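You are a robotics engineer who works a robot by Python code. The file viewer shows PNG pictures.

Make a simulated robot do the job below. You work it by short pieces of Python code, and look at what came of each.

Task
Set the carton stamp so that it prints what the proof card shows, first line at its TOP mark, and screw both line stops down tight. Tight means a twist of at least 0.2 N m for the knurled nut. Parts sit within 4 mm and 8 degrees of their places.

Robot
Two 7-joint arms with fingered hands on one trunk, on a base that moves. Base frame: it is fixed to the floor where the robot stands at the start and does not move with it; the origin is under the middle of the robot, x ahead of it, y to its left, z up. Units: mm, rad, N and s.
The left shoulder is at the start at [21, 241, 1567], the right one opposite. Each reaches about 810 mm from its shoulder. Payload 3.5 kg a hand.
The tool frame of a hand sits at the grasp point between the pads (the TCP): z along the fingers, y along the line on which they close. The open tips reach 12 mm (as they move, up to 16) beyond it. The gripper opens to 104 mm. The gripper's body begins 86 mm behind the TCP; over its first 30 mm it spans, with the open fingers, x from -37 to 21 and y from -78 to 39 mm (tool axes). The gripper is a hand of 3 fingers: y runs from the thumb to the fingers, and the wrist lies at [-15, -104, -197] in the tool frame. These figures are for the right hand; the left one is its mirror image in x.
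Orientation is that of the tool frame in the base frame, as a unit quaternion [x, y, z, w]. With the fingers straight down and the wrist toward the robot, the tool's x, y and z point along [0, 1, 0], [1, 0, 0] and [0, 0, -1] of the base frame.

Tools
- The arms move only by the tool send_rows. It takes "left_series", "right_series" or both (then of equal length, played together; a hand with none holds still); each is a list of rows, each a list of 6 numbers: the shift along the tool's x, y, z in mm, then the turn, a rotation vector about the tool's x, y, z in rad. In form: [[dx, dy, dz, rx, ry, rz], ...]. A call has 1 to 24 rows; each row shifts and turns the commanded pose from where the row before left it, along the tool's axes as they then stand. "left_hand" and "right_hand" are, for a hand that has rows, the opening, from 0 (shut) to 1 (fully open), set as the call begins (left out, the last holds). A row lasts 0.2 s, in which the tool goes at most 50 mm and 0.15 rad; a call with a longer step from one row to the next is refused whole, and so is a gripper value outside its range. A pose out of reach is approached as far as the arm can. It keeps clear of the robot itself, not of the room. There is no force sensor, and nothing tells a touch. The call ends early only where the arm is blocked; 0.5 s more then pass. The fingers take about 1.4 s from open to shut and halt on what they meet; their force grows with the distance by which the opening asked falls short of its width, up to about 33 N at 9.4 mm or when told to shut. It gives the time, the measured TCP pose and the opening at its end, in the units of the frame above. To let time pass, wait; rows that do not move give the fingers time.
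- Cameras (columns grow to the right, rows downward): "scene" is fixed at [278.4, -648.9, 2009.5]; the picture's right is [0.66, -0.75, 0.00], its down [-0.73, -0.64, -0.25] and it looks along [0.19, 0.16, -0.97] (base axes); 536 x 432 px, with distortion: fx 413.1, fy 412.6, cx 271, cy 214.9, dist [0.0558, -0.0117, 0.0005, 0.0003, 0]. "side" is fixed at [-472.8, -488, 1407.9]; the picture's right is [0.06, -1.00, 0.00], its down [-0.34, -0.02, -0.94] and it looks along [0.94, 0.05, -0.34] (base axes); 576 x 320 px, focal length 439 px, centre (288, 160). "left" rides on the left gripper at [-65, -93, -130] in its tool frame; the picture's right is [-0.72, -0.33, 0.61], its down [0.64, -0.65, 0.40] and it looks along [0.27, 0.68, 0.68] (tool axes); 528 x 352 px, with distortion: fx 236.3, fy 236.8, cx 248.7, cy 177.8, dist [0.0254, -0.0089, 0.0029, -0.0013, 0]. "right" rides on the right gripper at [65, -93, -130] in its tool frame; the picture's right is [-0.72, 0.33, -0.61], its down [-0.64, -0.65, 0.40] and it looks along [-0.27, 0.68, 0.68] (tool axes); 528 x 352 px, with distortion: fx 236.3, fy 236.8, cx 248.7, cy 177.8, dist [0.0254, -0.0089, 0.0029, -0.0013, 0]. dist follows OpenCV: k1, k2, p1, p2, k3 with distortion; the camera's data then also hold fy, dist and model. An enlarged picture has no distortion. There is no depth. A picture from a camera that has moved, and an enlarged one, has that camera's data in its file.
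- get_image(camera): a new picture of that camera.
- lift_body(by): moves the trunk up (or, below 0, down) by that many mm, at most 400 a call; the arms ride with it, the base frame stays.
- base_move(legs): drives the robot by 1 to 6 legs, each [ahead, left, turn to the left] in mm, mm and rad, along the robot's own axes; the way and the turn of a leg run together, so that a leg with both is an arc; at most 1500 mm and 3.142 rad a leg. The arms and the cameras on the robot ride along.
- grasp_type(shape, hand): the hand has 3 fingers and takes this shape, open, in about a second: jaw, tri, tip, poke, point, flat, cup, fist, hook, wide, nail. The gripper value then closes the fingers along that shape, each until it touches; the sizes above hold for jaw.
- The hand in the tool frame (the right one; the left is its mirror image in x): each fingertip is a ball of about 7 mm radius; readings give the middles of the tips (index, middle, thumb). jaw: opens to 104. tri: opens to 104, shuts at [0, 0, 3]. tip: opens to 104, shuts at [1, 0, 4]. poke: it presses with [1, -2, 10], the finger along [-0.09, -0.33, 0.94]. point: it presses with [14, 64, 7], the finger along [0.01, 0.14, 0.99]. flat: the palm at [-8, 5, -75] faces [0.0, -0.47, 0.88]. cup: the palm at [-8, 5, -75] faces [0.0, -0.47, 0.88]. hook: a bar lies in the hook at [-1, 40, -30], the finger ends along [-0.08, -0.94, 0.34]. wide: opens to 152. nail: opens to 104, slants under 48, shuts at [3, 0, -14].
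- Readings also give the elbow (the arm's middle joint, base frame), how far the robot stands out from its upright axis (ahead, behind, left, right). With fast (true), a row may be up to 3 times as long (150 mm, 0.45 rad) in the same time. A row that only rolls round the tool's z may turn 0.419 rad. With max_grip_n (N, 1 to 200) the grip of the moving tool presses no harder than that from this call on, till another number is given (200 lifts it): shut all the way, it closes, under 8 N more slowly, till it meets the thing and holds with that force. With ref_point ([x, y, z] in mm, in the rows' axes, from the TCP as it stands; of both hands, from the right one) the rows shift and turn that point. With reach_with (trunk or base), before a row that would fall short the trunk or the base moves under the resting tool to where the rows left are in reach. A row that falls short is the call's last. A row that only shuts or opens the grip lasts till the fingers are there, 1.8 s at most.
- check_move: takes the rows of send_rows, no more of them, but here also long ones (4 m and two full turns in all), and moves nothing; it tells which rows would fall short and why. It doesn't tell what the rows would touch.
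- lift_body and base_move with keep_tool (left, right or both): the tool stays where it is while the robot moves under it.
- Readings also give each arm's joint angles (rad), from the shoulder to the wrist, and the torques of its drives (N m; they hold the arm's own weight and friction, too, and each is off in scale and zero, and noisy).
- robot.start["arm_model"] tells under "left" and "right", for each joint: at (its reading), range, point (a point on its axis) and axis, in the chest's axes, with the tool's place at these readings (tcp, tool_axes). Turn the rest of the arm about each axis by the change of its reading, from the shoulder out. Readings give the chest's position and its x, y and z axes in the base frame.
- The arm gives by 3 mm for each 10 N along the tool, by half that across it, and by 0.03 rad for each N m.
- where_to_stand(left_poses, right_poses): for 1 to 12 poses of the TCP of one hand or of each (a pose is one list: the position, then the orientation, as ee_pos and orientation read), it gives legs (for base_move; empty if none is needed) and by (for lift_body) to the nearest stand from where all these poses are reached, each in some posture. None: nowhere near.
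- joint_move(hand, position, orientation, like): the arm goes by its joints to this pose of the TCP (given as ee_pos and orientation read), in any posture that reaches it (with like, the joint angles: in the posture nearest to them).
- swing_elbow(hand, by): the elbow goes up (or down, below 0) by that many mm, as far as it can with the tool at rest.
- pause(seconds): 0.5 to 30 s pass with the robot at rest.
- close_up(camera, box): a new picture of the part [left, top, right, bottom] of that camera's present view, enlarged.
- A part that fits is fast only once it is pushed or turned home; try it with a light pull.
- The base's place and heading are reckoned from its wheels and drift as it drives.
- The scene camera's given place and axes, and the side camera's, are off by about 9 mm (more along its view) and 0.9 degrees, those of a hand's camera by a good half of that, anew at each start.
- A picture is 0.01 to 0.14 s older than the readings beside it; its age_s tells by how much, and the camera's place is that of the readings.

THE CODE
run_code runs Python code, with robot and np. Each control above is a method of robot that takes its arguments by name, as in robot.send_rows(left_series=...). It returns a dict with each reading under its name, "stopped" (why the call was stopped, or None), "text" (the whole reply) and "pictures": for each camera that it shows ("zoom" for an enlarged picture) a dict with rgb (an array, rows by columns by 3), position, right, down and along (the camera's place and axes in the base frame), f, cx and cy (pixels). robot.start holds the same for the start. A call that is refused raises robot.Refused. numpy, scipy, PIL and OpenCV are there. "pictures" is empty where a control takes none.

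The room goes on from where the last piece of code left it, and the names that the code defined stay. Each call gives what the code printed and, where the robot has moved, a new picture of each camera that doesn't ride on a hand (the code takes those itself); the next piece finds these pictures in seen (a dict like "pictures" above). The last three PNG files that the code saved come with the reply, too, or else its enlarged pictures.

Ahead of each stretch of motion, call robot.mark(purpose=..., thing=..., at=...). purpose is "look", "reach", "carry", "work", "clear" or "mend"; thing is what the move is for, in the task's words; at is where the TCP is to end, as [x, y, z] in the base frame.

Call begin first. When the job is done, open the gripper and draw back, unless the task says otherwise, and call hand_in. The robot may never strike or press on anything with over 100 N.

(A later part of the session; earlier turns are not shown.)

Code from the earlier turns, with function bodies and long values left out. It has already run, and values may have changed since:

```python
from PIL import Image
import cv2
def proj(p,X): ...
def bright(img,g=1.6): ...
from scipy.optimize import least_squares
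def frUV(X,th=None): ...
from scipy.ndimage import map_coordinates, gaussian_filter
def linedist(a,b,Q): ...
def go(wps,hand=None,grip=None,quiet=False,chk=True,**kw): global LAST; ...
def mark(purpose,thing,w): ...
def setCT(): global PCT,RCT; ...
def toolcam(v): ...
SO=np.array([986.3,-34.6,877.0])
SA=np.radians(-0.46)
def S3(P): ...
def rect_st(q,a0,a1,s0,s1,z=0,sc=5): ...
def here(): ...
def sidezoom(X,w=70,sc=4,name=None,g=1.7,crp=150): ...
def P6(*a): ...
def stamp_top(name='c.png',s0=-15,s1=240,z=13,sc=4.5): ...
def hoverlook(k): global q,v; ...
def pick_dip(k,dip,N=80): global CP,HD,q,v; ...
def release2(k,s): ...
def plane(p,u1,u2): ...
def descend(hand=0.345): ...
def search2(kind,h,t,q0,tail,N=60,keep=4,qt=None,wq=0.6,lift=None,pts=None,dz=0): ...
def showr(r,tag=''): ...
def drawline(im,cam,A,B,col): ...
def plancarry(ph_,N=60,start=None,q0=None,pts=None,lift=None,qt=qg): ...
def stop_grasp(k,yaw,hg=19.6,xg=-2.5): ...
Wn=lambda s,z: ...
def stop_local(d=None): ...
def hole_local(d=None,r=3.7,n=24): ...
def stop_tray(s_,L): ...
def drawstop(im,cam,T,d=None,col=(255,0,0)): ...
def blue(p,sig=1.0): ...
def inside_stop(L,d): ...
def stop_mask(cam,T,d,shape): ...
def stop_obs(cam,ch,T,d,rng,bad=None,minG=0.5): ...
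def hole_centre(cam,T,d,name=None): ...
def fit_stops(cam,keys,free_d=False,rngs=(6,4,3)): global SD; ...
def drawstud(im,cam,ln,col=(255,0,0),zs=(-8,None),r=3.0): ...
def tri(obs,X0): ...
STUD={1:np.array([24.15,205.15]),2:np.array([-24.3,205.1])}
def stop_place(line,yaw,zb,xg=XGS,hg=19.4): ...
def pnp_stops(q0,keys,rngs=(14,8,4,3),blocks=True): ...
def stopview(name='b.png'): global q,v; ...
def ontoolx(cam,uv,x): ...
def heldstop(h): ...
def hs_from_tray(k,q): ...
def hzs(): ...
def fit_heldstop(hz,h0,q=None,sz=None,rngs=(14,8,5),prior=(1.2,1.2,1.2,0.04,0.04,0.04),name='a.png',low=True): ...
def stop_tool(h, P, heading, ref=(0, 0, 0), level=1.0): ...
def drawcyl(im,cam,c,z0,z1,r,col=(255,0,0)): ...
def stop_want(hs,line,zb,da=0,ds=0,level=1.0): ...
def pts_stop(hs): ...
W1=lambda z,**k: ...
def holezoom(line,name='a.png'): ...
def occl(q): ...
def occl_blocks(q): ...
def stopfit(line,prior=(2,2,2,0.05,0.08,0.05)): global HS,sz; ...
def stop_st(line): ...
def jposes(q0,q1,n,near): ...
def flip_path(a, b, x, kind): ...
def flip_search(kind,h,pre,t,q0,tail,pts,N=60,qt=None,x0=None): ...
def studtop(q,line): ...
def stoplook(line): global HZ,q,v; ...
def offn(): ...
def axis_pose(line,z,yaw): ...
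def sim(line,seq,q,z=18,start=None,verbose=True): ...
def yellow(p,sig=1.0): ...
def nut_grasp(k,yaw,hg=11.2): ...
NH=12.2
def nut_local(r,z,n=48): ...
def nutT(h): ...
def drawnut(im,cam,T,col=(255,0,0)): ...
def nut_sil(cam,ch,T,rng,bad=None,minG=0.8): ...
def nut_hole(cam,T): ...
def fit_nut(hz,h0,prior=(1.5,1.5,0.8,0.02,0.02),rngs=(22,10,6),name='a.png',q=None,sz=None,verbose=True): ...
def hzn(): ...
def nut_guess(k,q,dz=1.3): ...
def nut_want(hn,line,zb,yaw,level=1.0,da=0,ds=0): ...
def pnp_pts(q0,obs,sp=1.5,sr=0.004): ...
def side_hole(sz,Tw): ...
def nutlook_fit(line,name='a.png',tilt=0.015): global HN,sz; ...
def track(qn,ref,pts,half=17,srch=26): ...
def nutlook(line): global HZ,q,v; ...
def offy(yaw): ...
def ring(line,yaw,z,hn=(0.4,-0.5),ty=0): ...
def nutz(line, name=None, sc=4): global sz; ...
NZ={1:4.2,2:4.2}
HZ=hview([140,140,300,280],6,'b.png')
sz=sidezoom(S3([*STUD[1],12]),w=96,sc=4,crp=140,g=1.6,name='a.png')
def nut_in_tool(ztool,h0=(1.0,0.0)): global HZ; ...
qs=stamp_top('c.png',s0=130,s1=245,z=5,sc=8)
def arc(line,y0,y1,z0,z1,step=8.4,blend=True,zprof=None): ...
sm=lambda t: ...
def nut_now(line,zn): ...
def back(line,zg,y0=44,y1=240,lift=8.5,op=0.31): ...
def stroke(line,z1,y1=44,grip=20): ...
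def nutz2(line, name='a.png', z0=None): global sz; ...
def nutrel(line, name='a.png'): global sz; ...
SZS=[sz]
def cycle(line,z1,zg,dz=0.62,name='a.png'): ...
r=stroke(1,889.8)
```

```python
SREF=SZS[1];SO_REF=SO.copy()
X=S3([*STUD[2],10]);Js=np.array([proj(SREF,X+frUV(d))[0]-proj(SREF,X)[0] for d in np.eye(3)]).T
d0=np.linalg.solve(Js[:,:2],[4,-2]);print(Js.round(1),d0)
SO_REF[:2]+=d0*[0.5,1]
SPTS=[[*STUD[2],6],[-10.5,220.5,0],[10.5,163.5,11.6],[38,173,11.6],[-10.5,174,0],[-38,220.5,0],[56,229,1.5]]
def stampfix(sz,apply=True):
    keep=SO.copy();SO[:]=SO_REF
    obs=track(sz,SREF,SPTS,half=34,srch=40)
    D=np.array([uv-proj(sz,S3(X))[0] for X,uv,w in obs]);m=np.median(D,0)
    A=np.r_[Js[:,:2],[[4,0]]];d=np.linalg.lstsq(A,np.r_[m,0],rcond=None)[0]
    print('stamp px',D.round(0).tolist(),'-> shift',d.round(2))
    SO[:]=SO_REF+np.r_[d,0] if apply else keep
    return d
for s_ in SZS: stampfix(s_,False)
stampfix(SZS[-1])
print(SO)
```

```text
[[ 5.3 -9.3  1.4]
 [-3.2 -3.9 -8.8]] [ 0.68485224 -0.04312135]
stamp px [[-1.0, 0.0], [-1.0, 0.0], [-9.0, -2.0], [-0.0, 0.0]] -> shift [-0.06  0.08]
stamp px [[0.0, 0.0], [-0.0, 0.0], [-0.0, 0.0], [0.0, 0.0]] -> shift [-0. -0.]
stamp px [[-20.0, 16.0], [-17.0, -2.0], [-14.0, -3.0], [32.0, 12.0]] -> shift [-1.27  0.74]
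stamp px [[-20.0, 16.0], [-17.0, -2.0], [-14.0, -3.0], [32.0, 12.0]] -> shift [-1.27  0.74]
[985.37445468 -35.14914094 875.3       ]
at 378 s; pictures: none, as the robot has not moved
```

```python
SO[:]=SO_REF;SO[:2]-=d0*[0.5,1];SO_T=SO.copy();SA_T=SA;QT=qs
def toprect(q):
    global SA
    keep=SO.copy();ks=SA;SO[:]=SO_T;SA=SA_T
    im=rect_st(q,-60,60,-15,240,13,5);SO[:]=keep;SA=ks;return im
def topfix(apply=True,name=None):
    global SA
    q=stamp_top('/tmp/t.png');a=toprect(QT);b=toprect(q);ga=np.log(10+np.asarray(a)[...,0].astype(np.float32));gb=np.log(10+np.asarray(b)[...,0].astype(np.float32));ob=[]
    for aa in (24,-24):
        for s in (30,50,70,90,110,130,150,168):
            i=int((60-aa)*5);j=int((s+15)*5);H,W_,S_=70,50,25
            m=cv2.matchTemplate(gb[i-H-S_:i+H+S_+1,j-W_-S_:j+W_+S_+1],ga[i-H:i+H+1,j-W_:j+W_+1],cv2.TM_CCOEFF_NORMED);y,x=np.unravel_index(m.argmax(),m.shape)
            if m.max()>0.85 and 0<y<2*S_ and 0<x<2*S_:
                dx=0.5*(m[y,x-1]-m[y,x+1])/(m[y,x-1]-2*m[y,x]+m[y,x+1]);dy=0.5*(m[y-1,x]-m[y+1,x])/(m[y-1,x]-2*m[y,x]+m[y+1,x])
                ob.append((aa,s,-(y-S_+dy)/5,(x-S_+dx)/5))
    ob=np.array(ob)
    if len(ob)<3: print('too few',len(ob));return q
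    A=np.r_[np.c_[np.ones(len(ob)),0*ob[:,0],ob[:,1]],np.c_[0*ob[:,0],np.ones(len(ob)),-ob[:,0]]];y=np.r_[ob[:,2],ob[:,3]]
    x=np.linalg.lstsq(A,y,rcond=None)[0];print('n',len(ob),'da,ds at origin',x[:2].round(2),'rot deg',np.degrees(x[2]).round(2),'at studs da %.2f ds %.2f'%(x[0]+205*x[2],x[1]),'rms',np.std(A@x-y).round(2))
    if apply: SO[:]=SO_T+[x[0],-x[1],0];SA=SA_T+x[2]
    if name: Image.fromarray(bright(b,1.5)).save(name)
    return q
q_=topfix(True,'c.png');print(SO,SA)
sz=nutrel(1)
```

```text
n 16 da,ds at origin [ 0.48 -1.06] rot deg -0.27 at studs da -0.50 ds -1.06 rms 0.1
[986.78128688 -34.79232806 875.3       ] -0.012817036371268915
at 378 s; pictures: t.png, c.png, a.png
```

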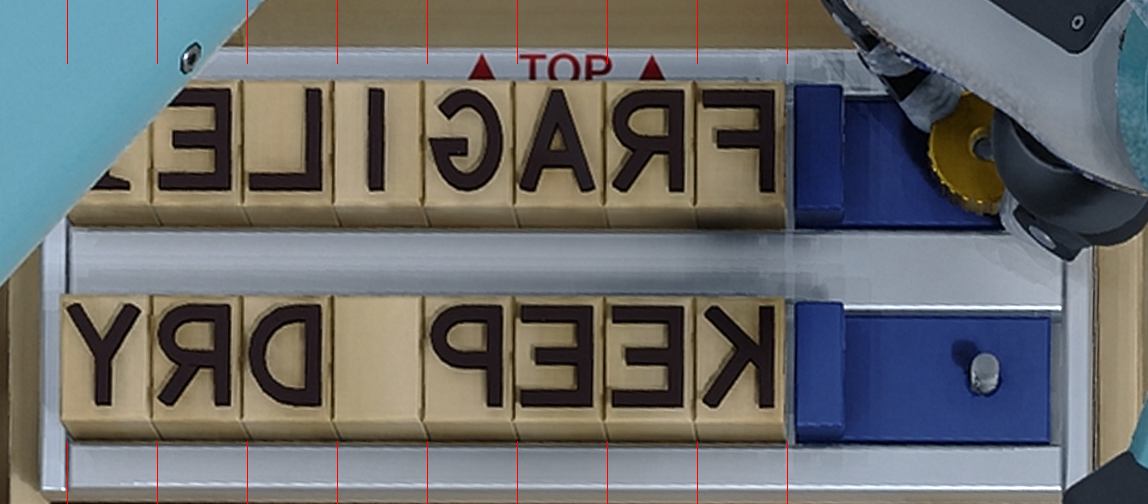

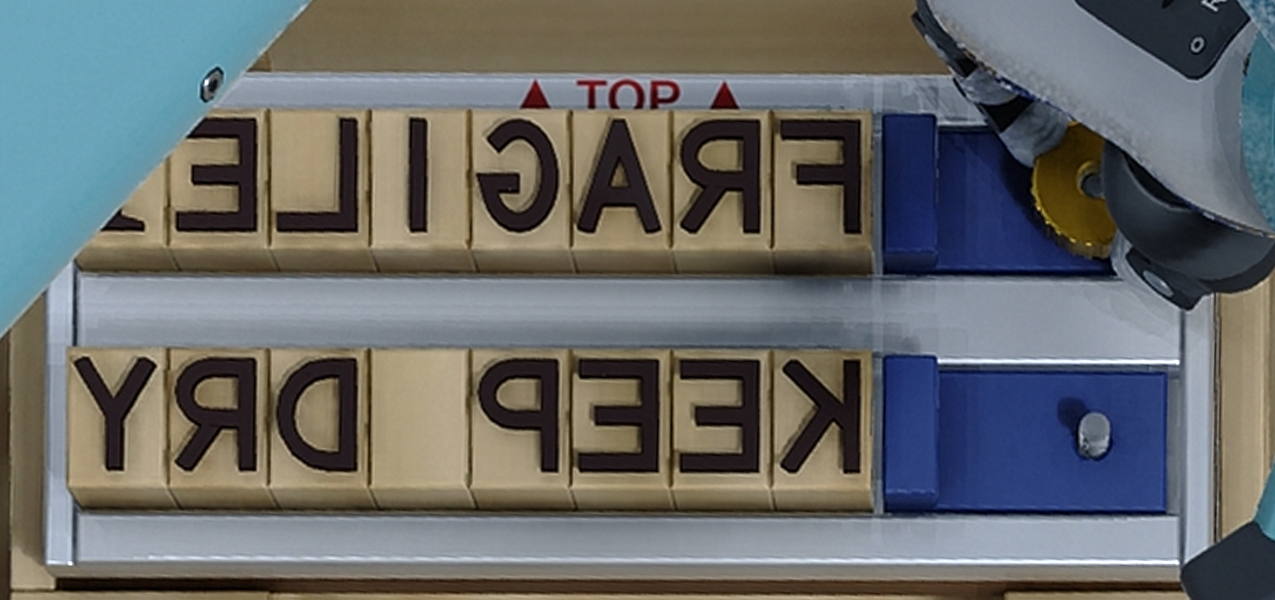

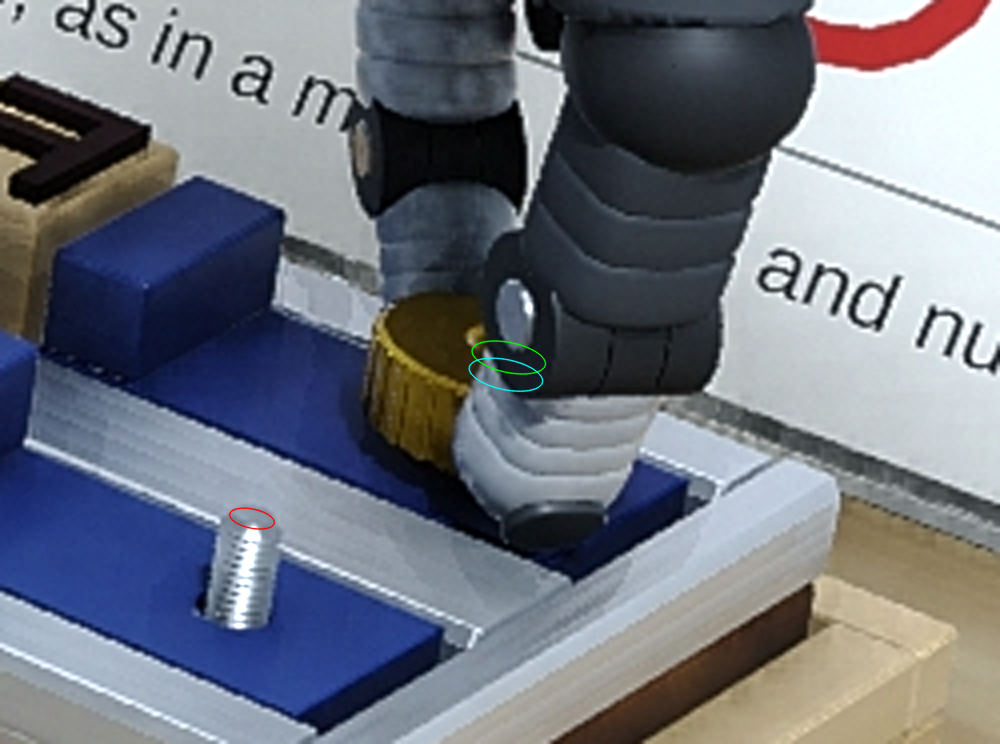

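```python
ws=back(1,888.4);mark('work','knurled nut',ws[-1]);go(ws,hand=0.31)
topfix(True);print(nutz(1));nutrel(1);h=nut_now(1,NZ[1])
```

```text
t 383.9 at [1007.6 -237.3  890.7 -120.5] err [ 1.4 -0.6  2.3] [-0.0072  0.007  -0.009 ] w 30.7 [[-0.6, 23.8, 3.9], [-8.1, -4.8, -47.9], [0.3, -24.2, 3.0]] q [-0.26  1.53 -1.45  1.64 -1.45  0.47  0.14] elb [1060. -100. 1372.]
n 15 da,ds at origin [ 0.49 -1.06] rot deg -0.27 at studs da -0.46 ds -1.06 rms 0.1
nut z 1.60 side offset px -1.1 hole r 4.0
1.6006258969865061
nut in tool [0.4  0.6  2.07] score 3.35
at 384 s; pictures: scene, side, t.png, a.png, b.png
```

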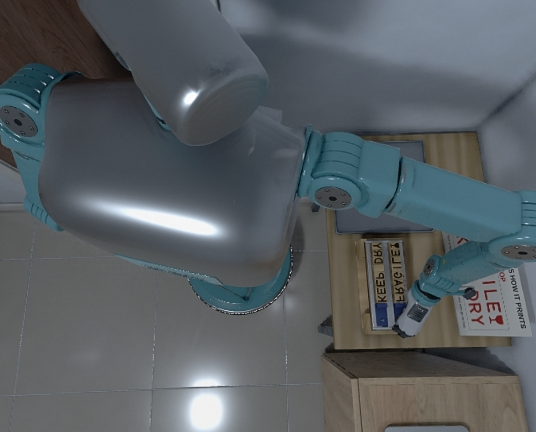

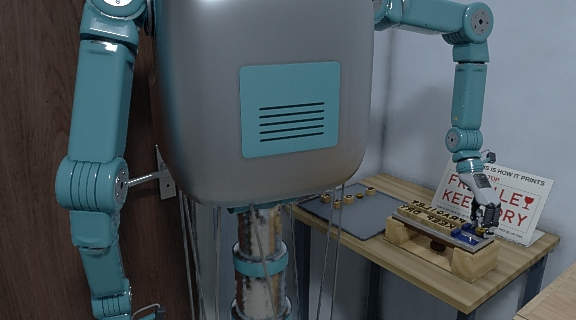

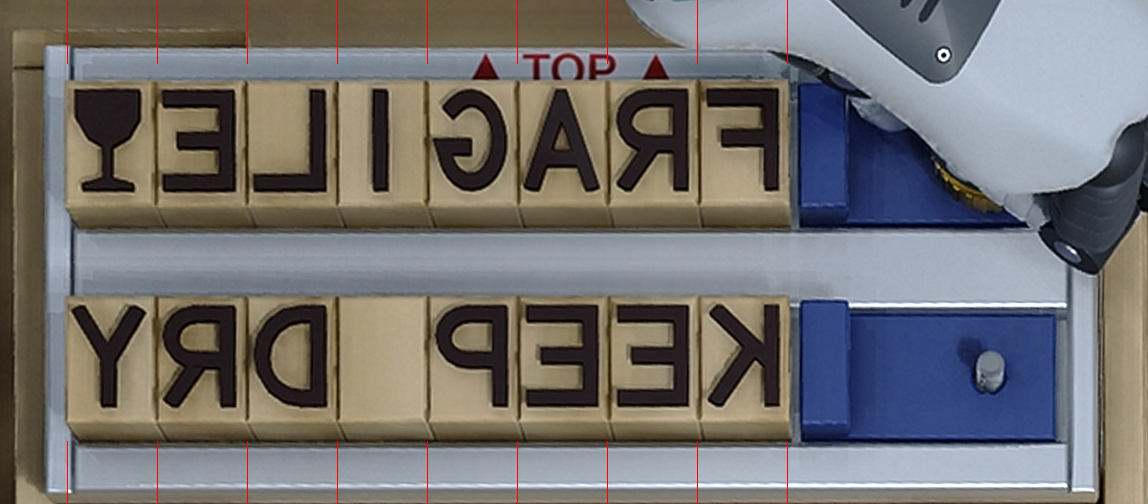

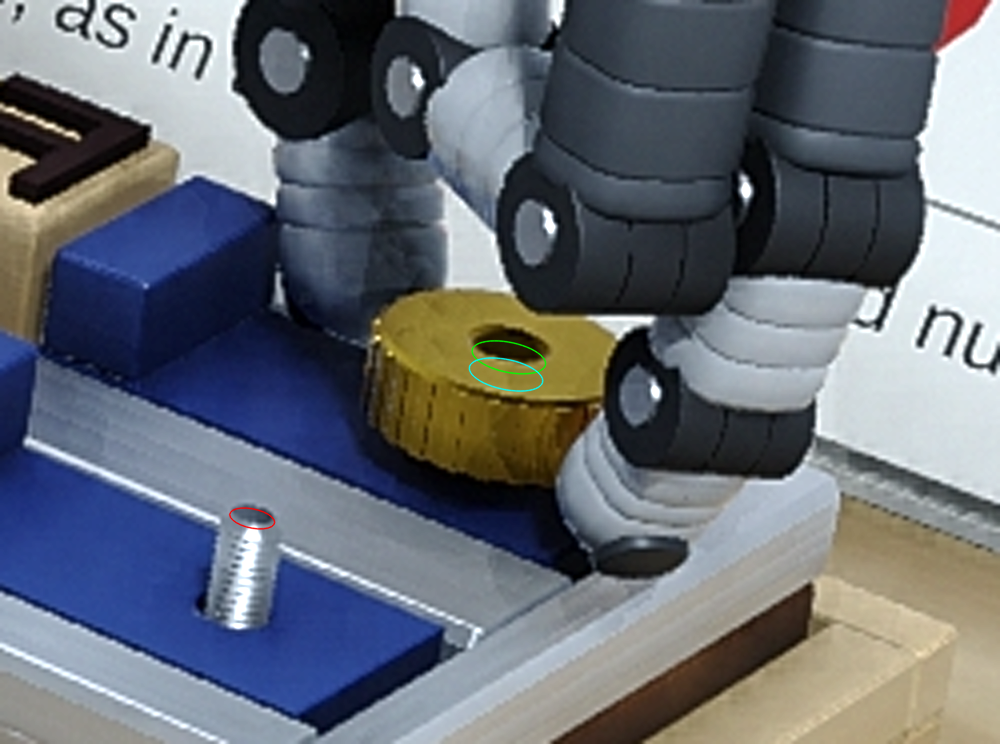

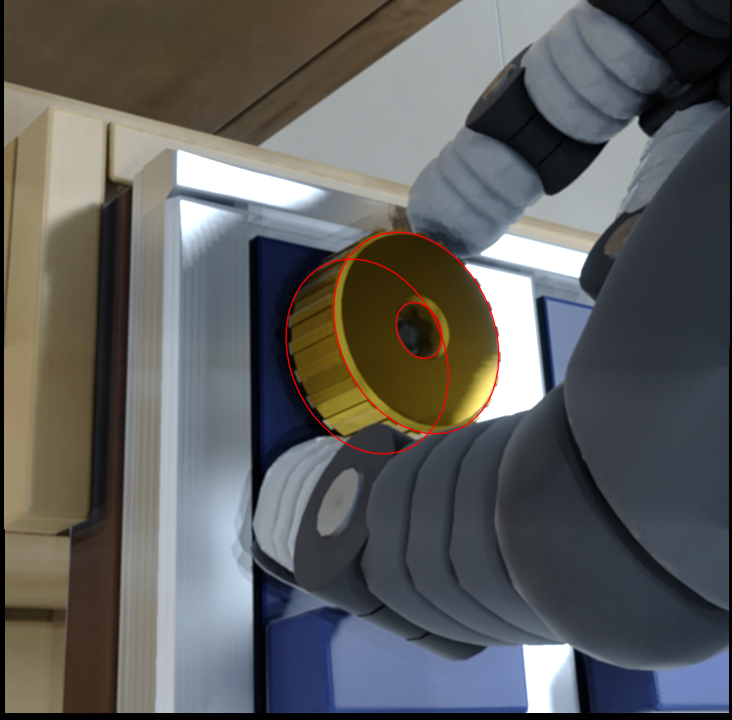

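```python
NZ[1]=1.6
def cycle(line,z1,zg,grip=14,y1=44):
    stroke(line,z1,y1,grip);topfix(True)
    ws=back(line,zg,y0=y1);mark('work','knurled nut',ws[-1]);go(ws,hand=0.31)
    NZ[line]-=0.55;z=nutz(line);nutrel(line);return nut_now(line,NZ[line])
import os
def topfix_quiet():
    pass
h=cycle(1,889.2,888.2)
```

```text
t 389.7 at [1007.3 -239.   889.3   43.7] err [-0.3 -2.8  0.1] [-0.0001  0.008  -0.0045] w 18.7 [[0.1, 15.9, 3.8], [-8.1, -3.5, -58.6], [-0.7, -18.0, 2.6]] q [-0.85  1.22 -1.31  1.43  1.88  1.27  0.13] elb [1011. -179. 1322.]
n 16 da,ds at origin [ 0.6  -1.19] rot deg -0.14 at studs da 0.10 ds -1.19 rms 0.11
t 396.1 at [1008.6 -238.9  889.5 -120. ] err [ 1.8 -2.4  1.3] [-0.0026  0.0036 -0.0005] w 30.0 [[0.3, 23.1, 4.0], [-8.4, -4.8, -47.4], [0.5, -24.7, 3.0]] q [-0.19  1.52 -1.54  1.64 -1.45  0.46  0.15] elb [1061. -103. 1371.]
nut z 0.93 side offset px -1.5 hole r 3.9
nut in tool [ 0.3  -1.    1.11] score 2.66
at 396 s; pictures: scene, side, t.png, a.png, b.png
```

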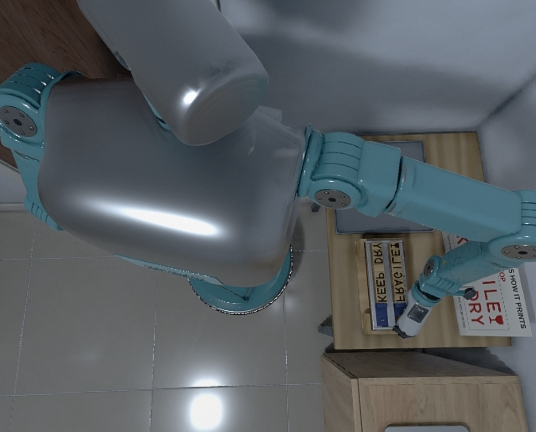

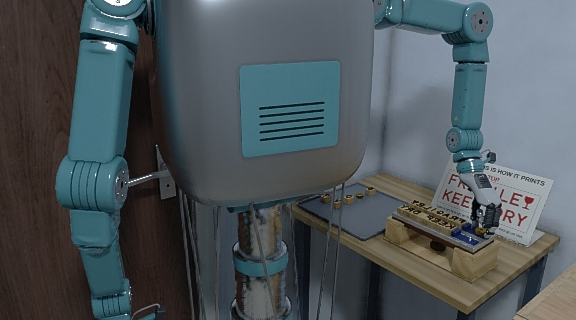

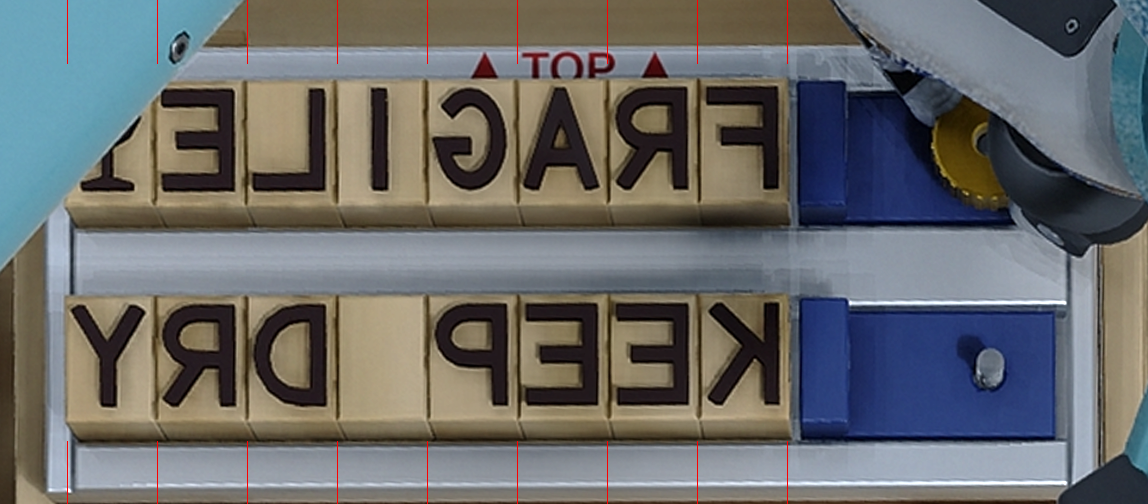

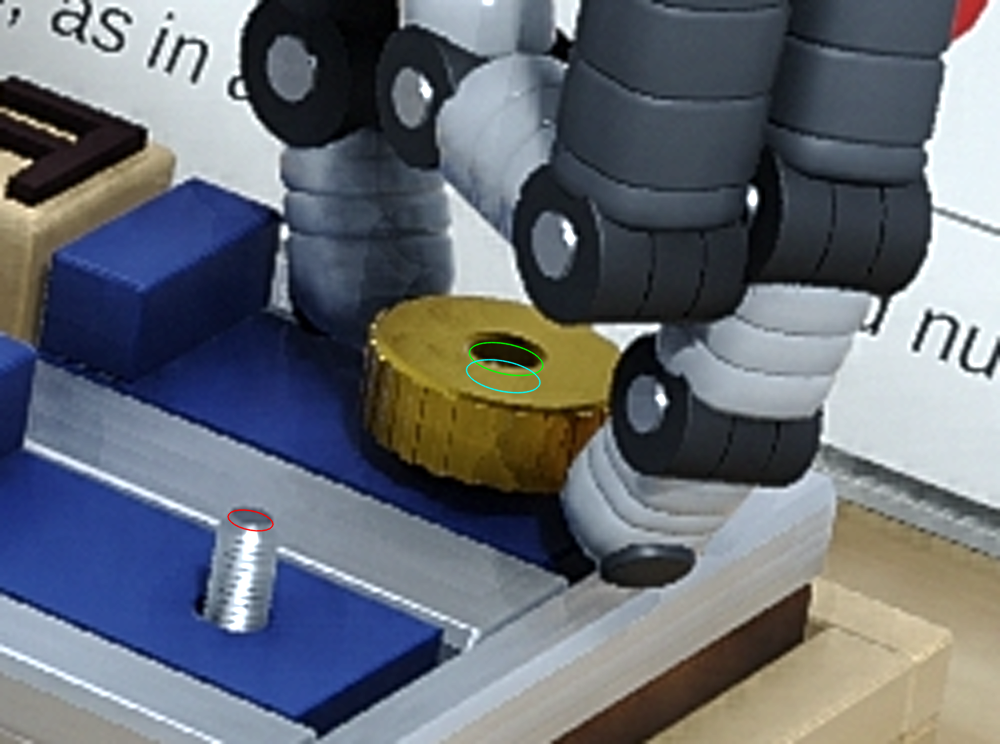

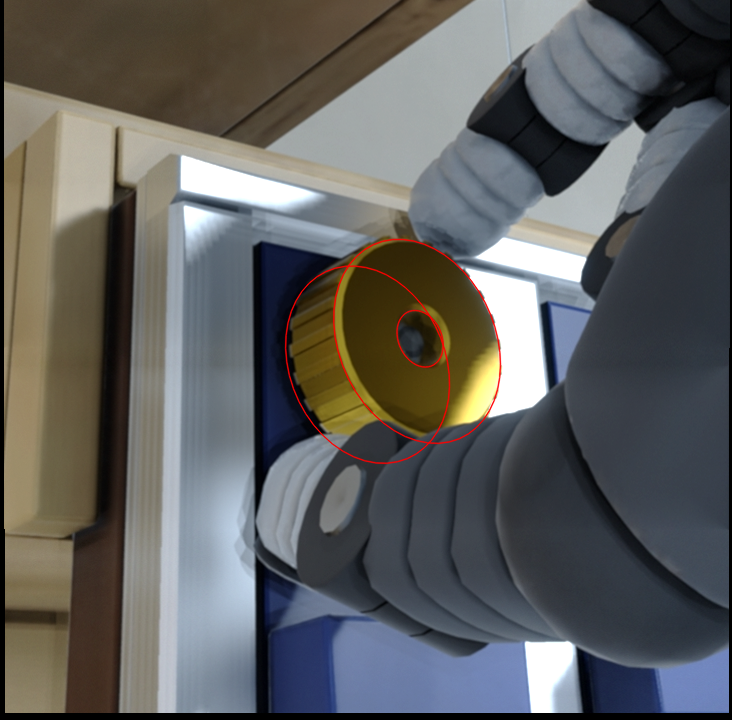

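```python
NZ[1]=0.98
h=cycle(1,889.7,888.2)
```

```text
t 402.0 at [1009.1 -238.4  889.9   43.6] err [ 0.9 -2.4  0.2] [-0.0001  0.006  -0.0073] w 17.7 [[1.2, 15.0, 4.1], [-8.9, -2.2, -57.8], [0.8, -17.7, 3.5]] q [-0.89  1.22 -1.27  1.44  1.87  1.26  0.12] elb [1014. -181. 1322.]
n 16 da,ds at origin [ 0.59 -1.18] rot deg -0.25 at studs da -0.31 ds -1.18 rms 0.1
t 408.1 at [1007.5 -238.9  890.4 -120.4] err [ 1.1 -2.3  2.2] [-0.0069  0.005  -0.0062] w 30.7 [[0.4, 23.6, 5.2], [-9.0, -3.4, -47.6], [-0.4, -24.5, 3.0]] q [-0.24  1.53 -1.48  1.65 -1.46  0.46  0.15] elb [1064. -101. 1371.]
nut z 0.53 side offset px 0.3 hole r 3.8
nut in tool [ 0.9  -0.4   2.64] score 2.6
at 408 s; pictures: scene, side, t.png, a.png, b.png
```

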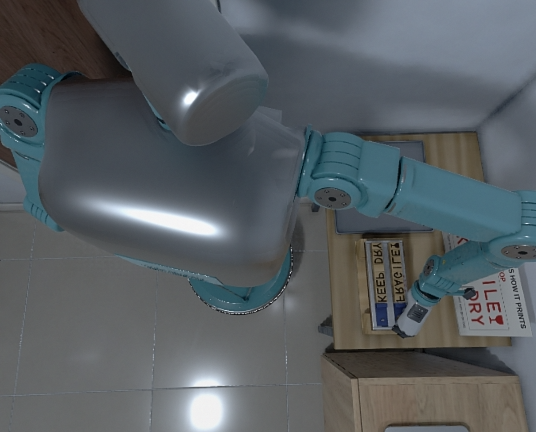

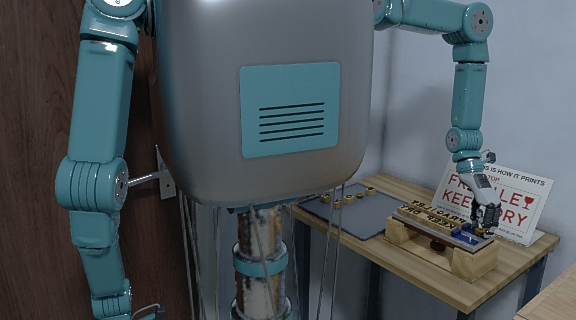

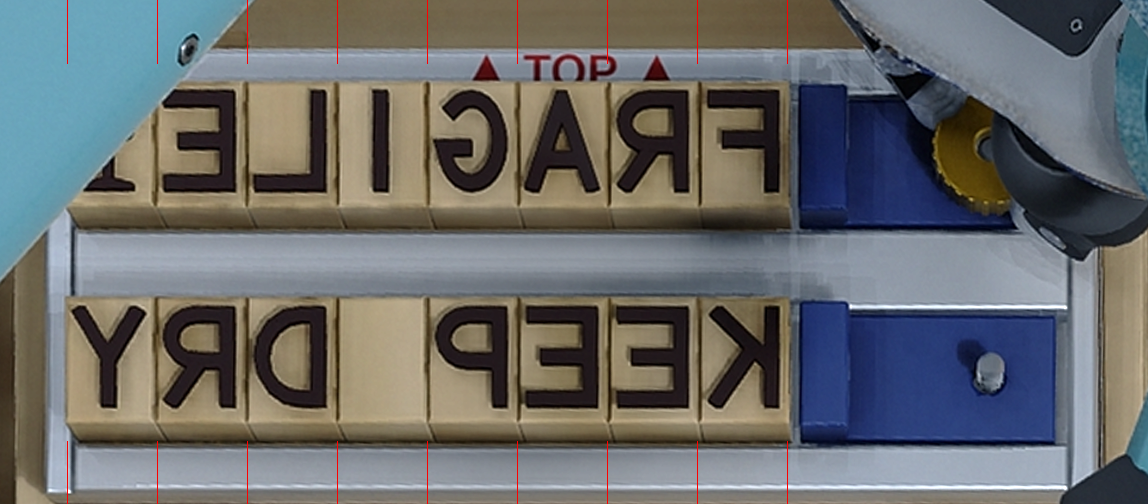

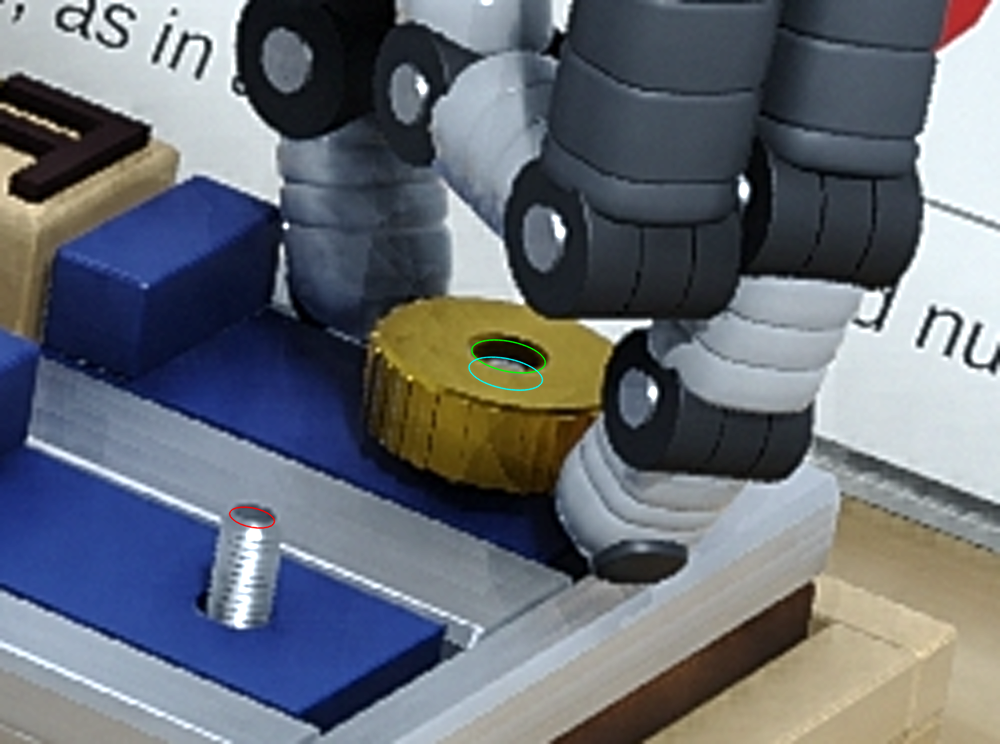

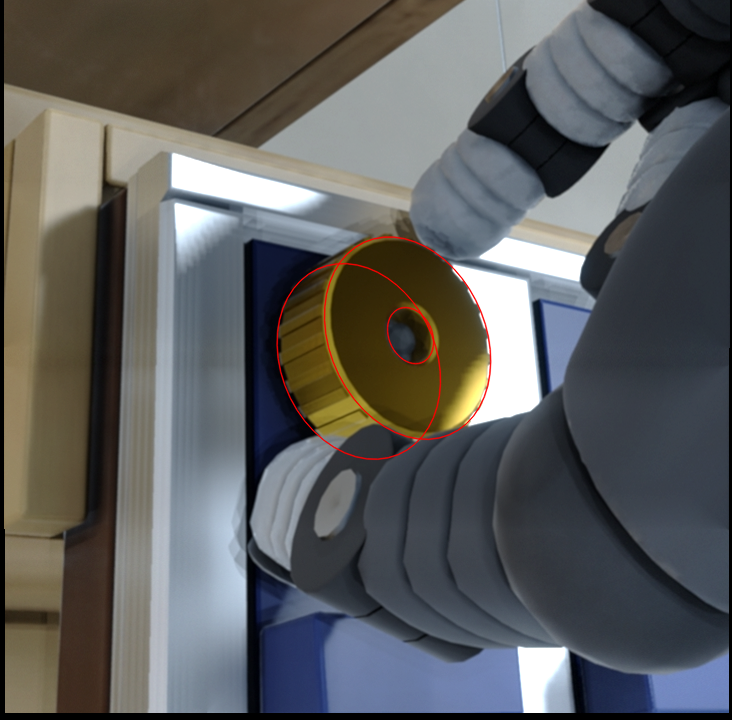

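```python
def knurl(line,zn,name=None):
    h=nut_now(line,zn);tq=toolcam(HZ);T=nutT(h)
    a=np.radians(np.arange(0,360,0.5));zs=np.arange(3,11.6,0.25)
    A,Z=np.meshgrid(a,zs);L=np.c_[12.5*np.cos(A.ravel()),12.5*np.sin(A.ravel()),Z.ravel()];P=T(L);uv=proj(tq,P)
    im=np.stack([map_coordinates(np.asarray(tq['rgb'])[...,c].astype(float),[uv[:,1],uv[:,0]],order=1).reshape(A.shape) for c in range(3)],-1)
    n=P-T(np.c_[0*L[:,:2],L[:,2]]);vis=(np.sum(n*(PCT-P),1)/np.linalg.norm(PCT-P,axis=1)/12.5>0.1).reshape(A.shape)
    im=im*vis[...,None]
    return im[::-1].astype(np.uint8),h,HZ
def showk(ks,name='c.png'):
    ims=[cv2.resize(bright(k[0],1.8),None,fx=3,fy=3,interpolation=cv2.INTER_CUBIC) for k in ks];im=np.vstack(ims);c=np.where(im.sum((0,2))>0)[0]
    Image.fromarray(im[:,c.min():c.max()]).save(name)
NZ[1]=0.48
ws=arc(1,240,140,888.2,889.0);mark('work','knurled nut',ws[-1])
go([here()],hand=0,grip=14);K=[knurl(1,NZ[1])]
r=go(ws);NZ[1]-=0.28;K.append(knurl(1,NZ[1]));showk(K)
topfix(True);os.remove('/tmp/t.png');print(nutz(1));nutrel(1)
```

```text
t 409.4 at [1006.  -238.9  889.5 -120.4] err [-0.4 -2.4  1.3] [-0.0072  0.007  -0.0062] w 17.3 [[0.1, 14.9, 3.2], [-8.3, -3.4, -51.4], [-0.2, -19.4, 3.3]] q [-0.24  1.53 -1.48  1.65 -1.46  0.46  0.15] elb [1064. -101. 1371.]
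nut in tool [ 1.   -2.    1.69] score 2.62
t 412.9 at [1007.2 -238.7  890.9  140.1] err [ 1.3 -1.6  1.9] [-0.0019  0.007   0.001 ] w 17.3 [[0.4, 14.3, 3.9], [-8.4, -1.3, -58.6], [-0.2, -19.4, 3.3]] q [-0.6   1.31 -1.45  1.04  0.7   1.16 -0.36] elb [1031. -145. 1323.]
nut in tool [ 0.8  -2.3   3.37] score 3.25
n 15 da,ds at origin [0.69 0.01] rot deg -0.26 at studs da -0.25 ds 0.01 rms 0.1
nut z 0.41 side offset px -2.5 hole r 3.8
0.4073215256964133
at 413 s; pictures: scene, side, b.png, c.png, a.png
```

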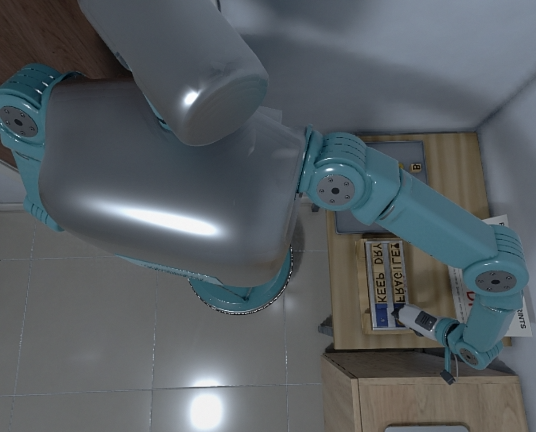

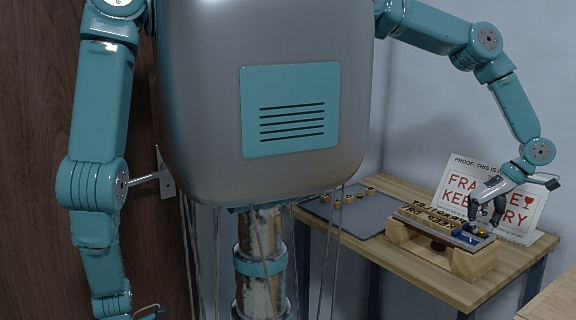

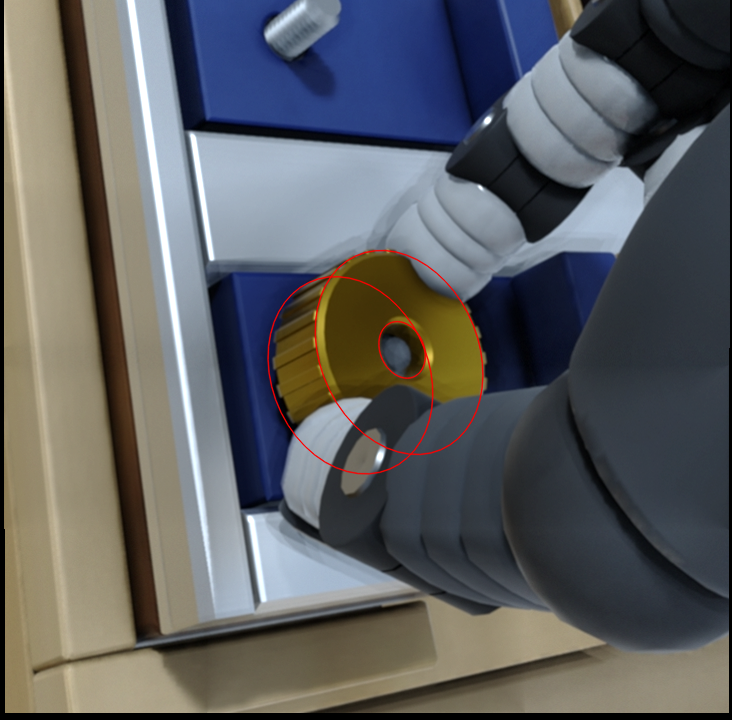

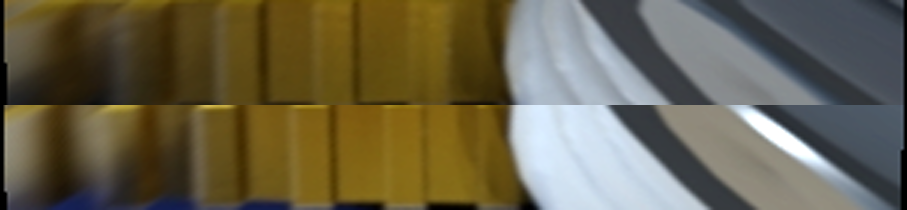

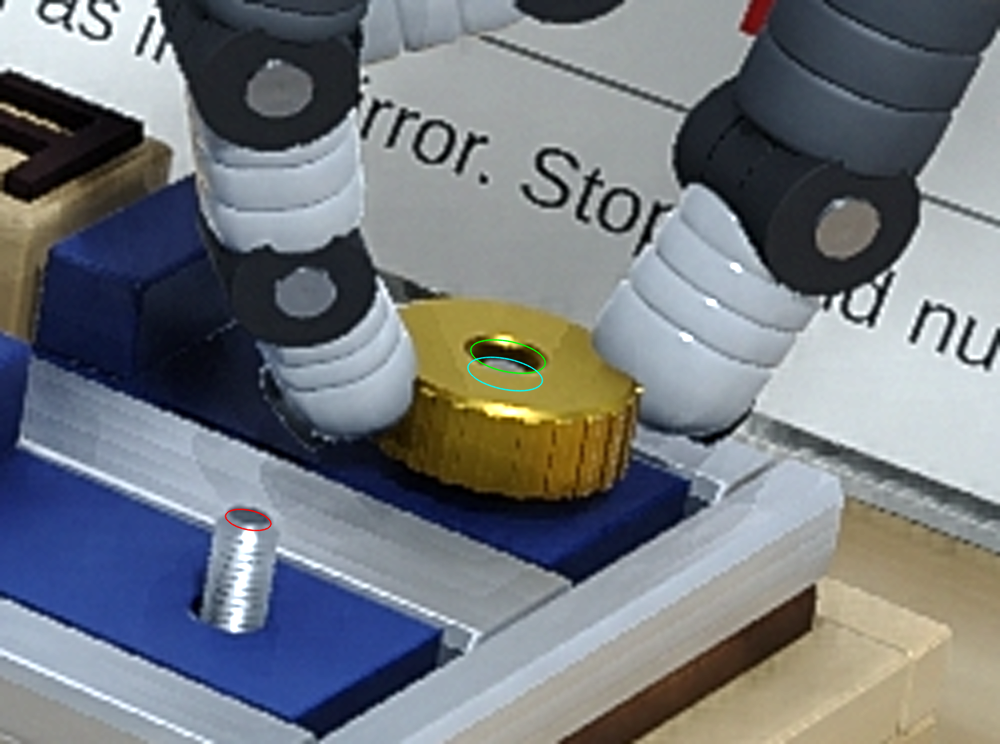

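```python
ws=arc(1,140,44,889.0,888.8);mark('work','knurled nut',ws[-1])
r=go(ws);NZ[1]=0.05;K.append(knurl(1,NZ[1]));showk(K)
topfix(True);os.remove('/tmp/t.png');nutrel(1);print(r['right_joint torques'])
```

```text
t 415.7 at [1002.4 -231.1  893.5   44.1] err [-5.4  6.1  4.7] [0.0158 0.0142 0.0011] w 16.1 [[2.8, 7.0, 1.2], [-8.4, -1.3, -58.6], [0.7, -12.3, 0.7]] q [-0.9   1.22 -1.25  1.45  1.85  1.28  0.12] elb [1009. -182. 1323.]
nut in tool [-0.3  -1.9   6.14] score 0.93
n 15 da,ds at origin [0.71 0.17] rot deg -0.05 at studs da 0.51 ds 0.17 rms 0.11
[-11.72, 10.79, -4.68, -6.69, 4.49, -0.64, -0.8]
at 416 s; pictures: scene, side, b.png, c.png, a.png
```

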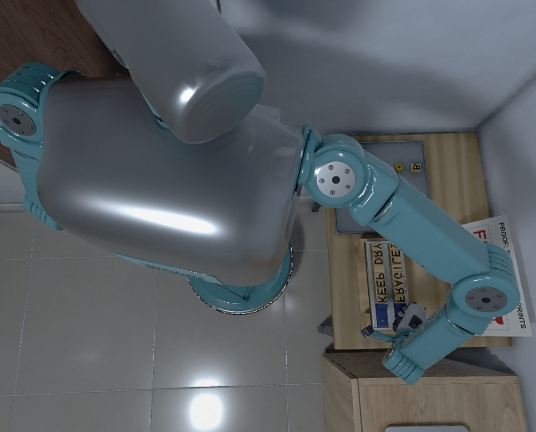

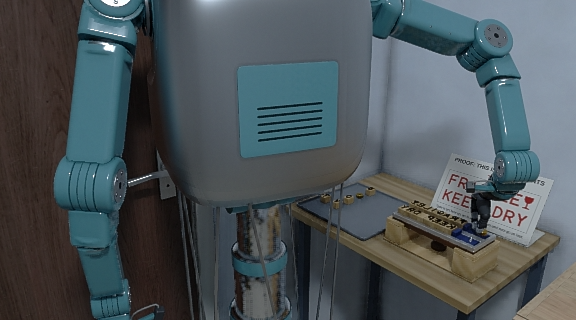

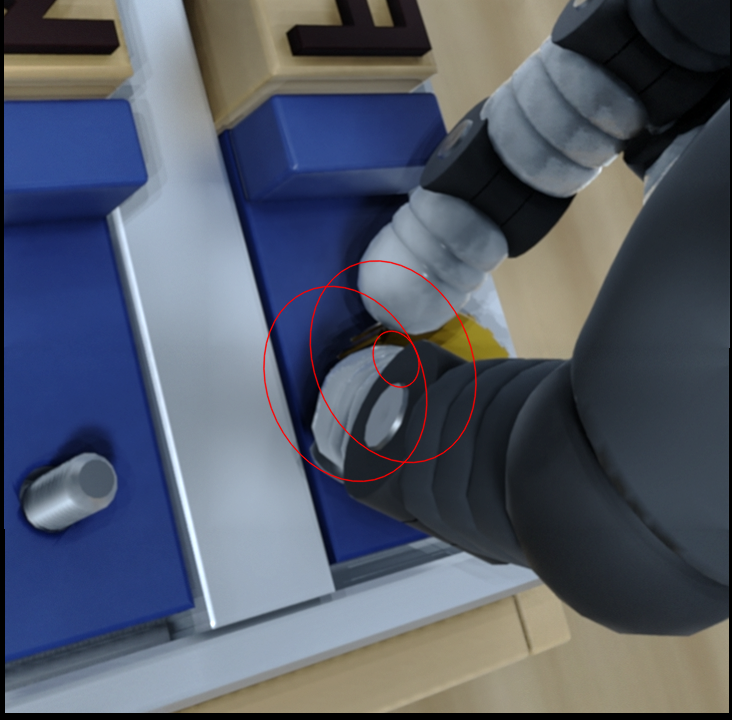

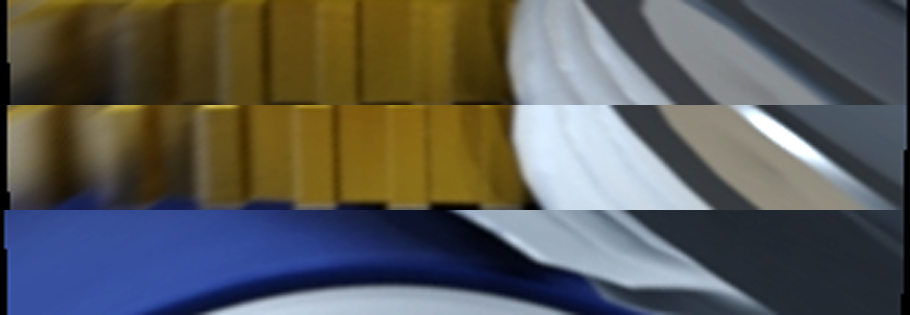

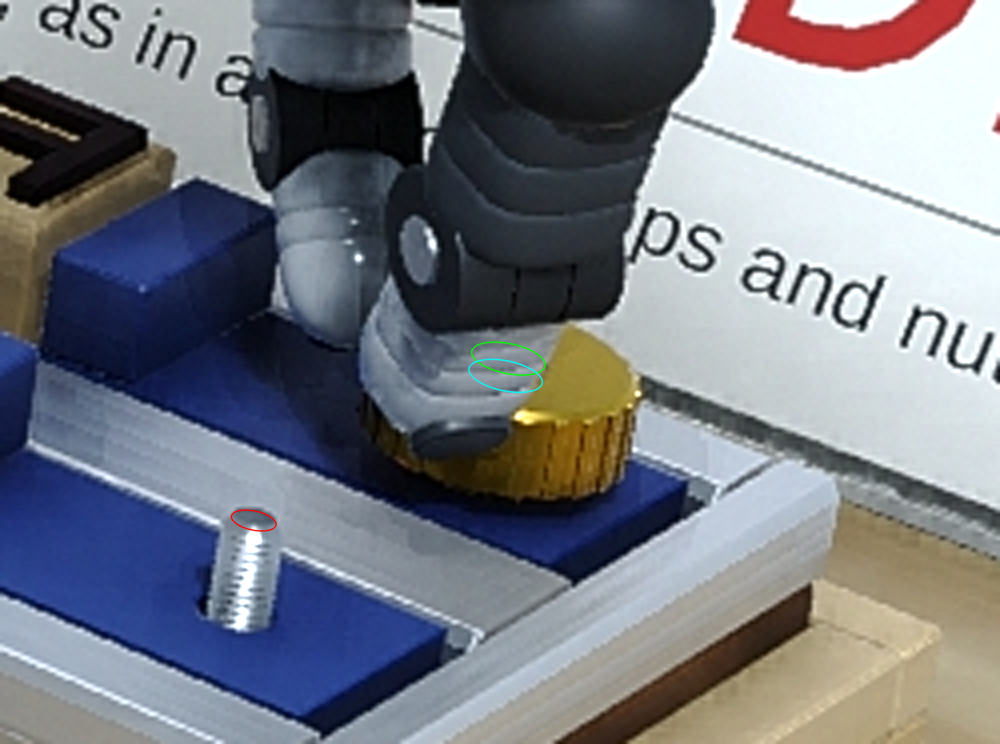

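```python
h=here();line=1;y0,y1=44,208;zg=886.8;n=20;d=h-ring(line,y0,h[2]);d[3]=0
ws=[h+P6(0,0,4.5),h+P6(0,0,10)]
for i in range(1,n+1):
    y=y0+(y1-y0)*i/n;zt=h[2]+10
    z=zt if y<122 else zt+(zg-zt)*sm((y-122)/(y1-5-122))
    ws.append(ring(line,y,z)+d*max(0,1-i/4))
mark('mend','knurled nut',ws[1]);r=go(ws[:2],hand=0.31)
topfix(True);os.remove('/tmp/t.png');print(nutz(1));nutrel(1);print(r['right_joint torques']);K.append(knurl(1,NZ[1]));showk(K)
```

```text
t 417.1 at [1008.1 -238.   900.3   43.7] err [ 0.3 -0.8  1.5] [-0.0001  0.004  -0.0045] w 33.3 [[-0.8, 22.6, 3.9], [-10.1, -4.2, -46.9], [0.3, -23.9, 3.3]] q [-0.88  1.25 -1.32  1.48  1.88  1.31  0.12] elb [1016. -175. 1328.]
n 16 da,ds at origin [0.68 0.16] rot deg -0.05 at studs da 0.49 ds 0.16 rms 0.11
nut z -0.16 side offset px 7.3 hole r 5.4
-0.16219776965242616
[-5.67, 6.69, -2.41, 0.55, 0.2, 0.49, -0.04]
nut in tool [ 0.3  -1.8  12.92] score 3.86
at 417 s; pictures: scene, side, a.png, b.png, c.png
```

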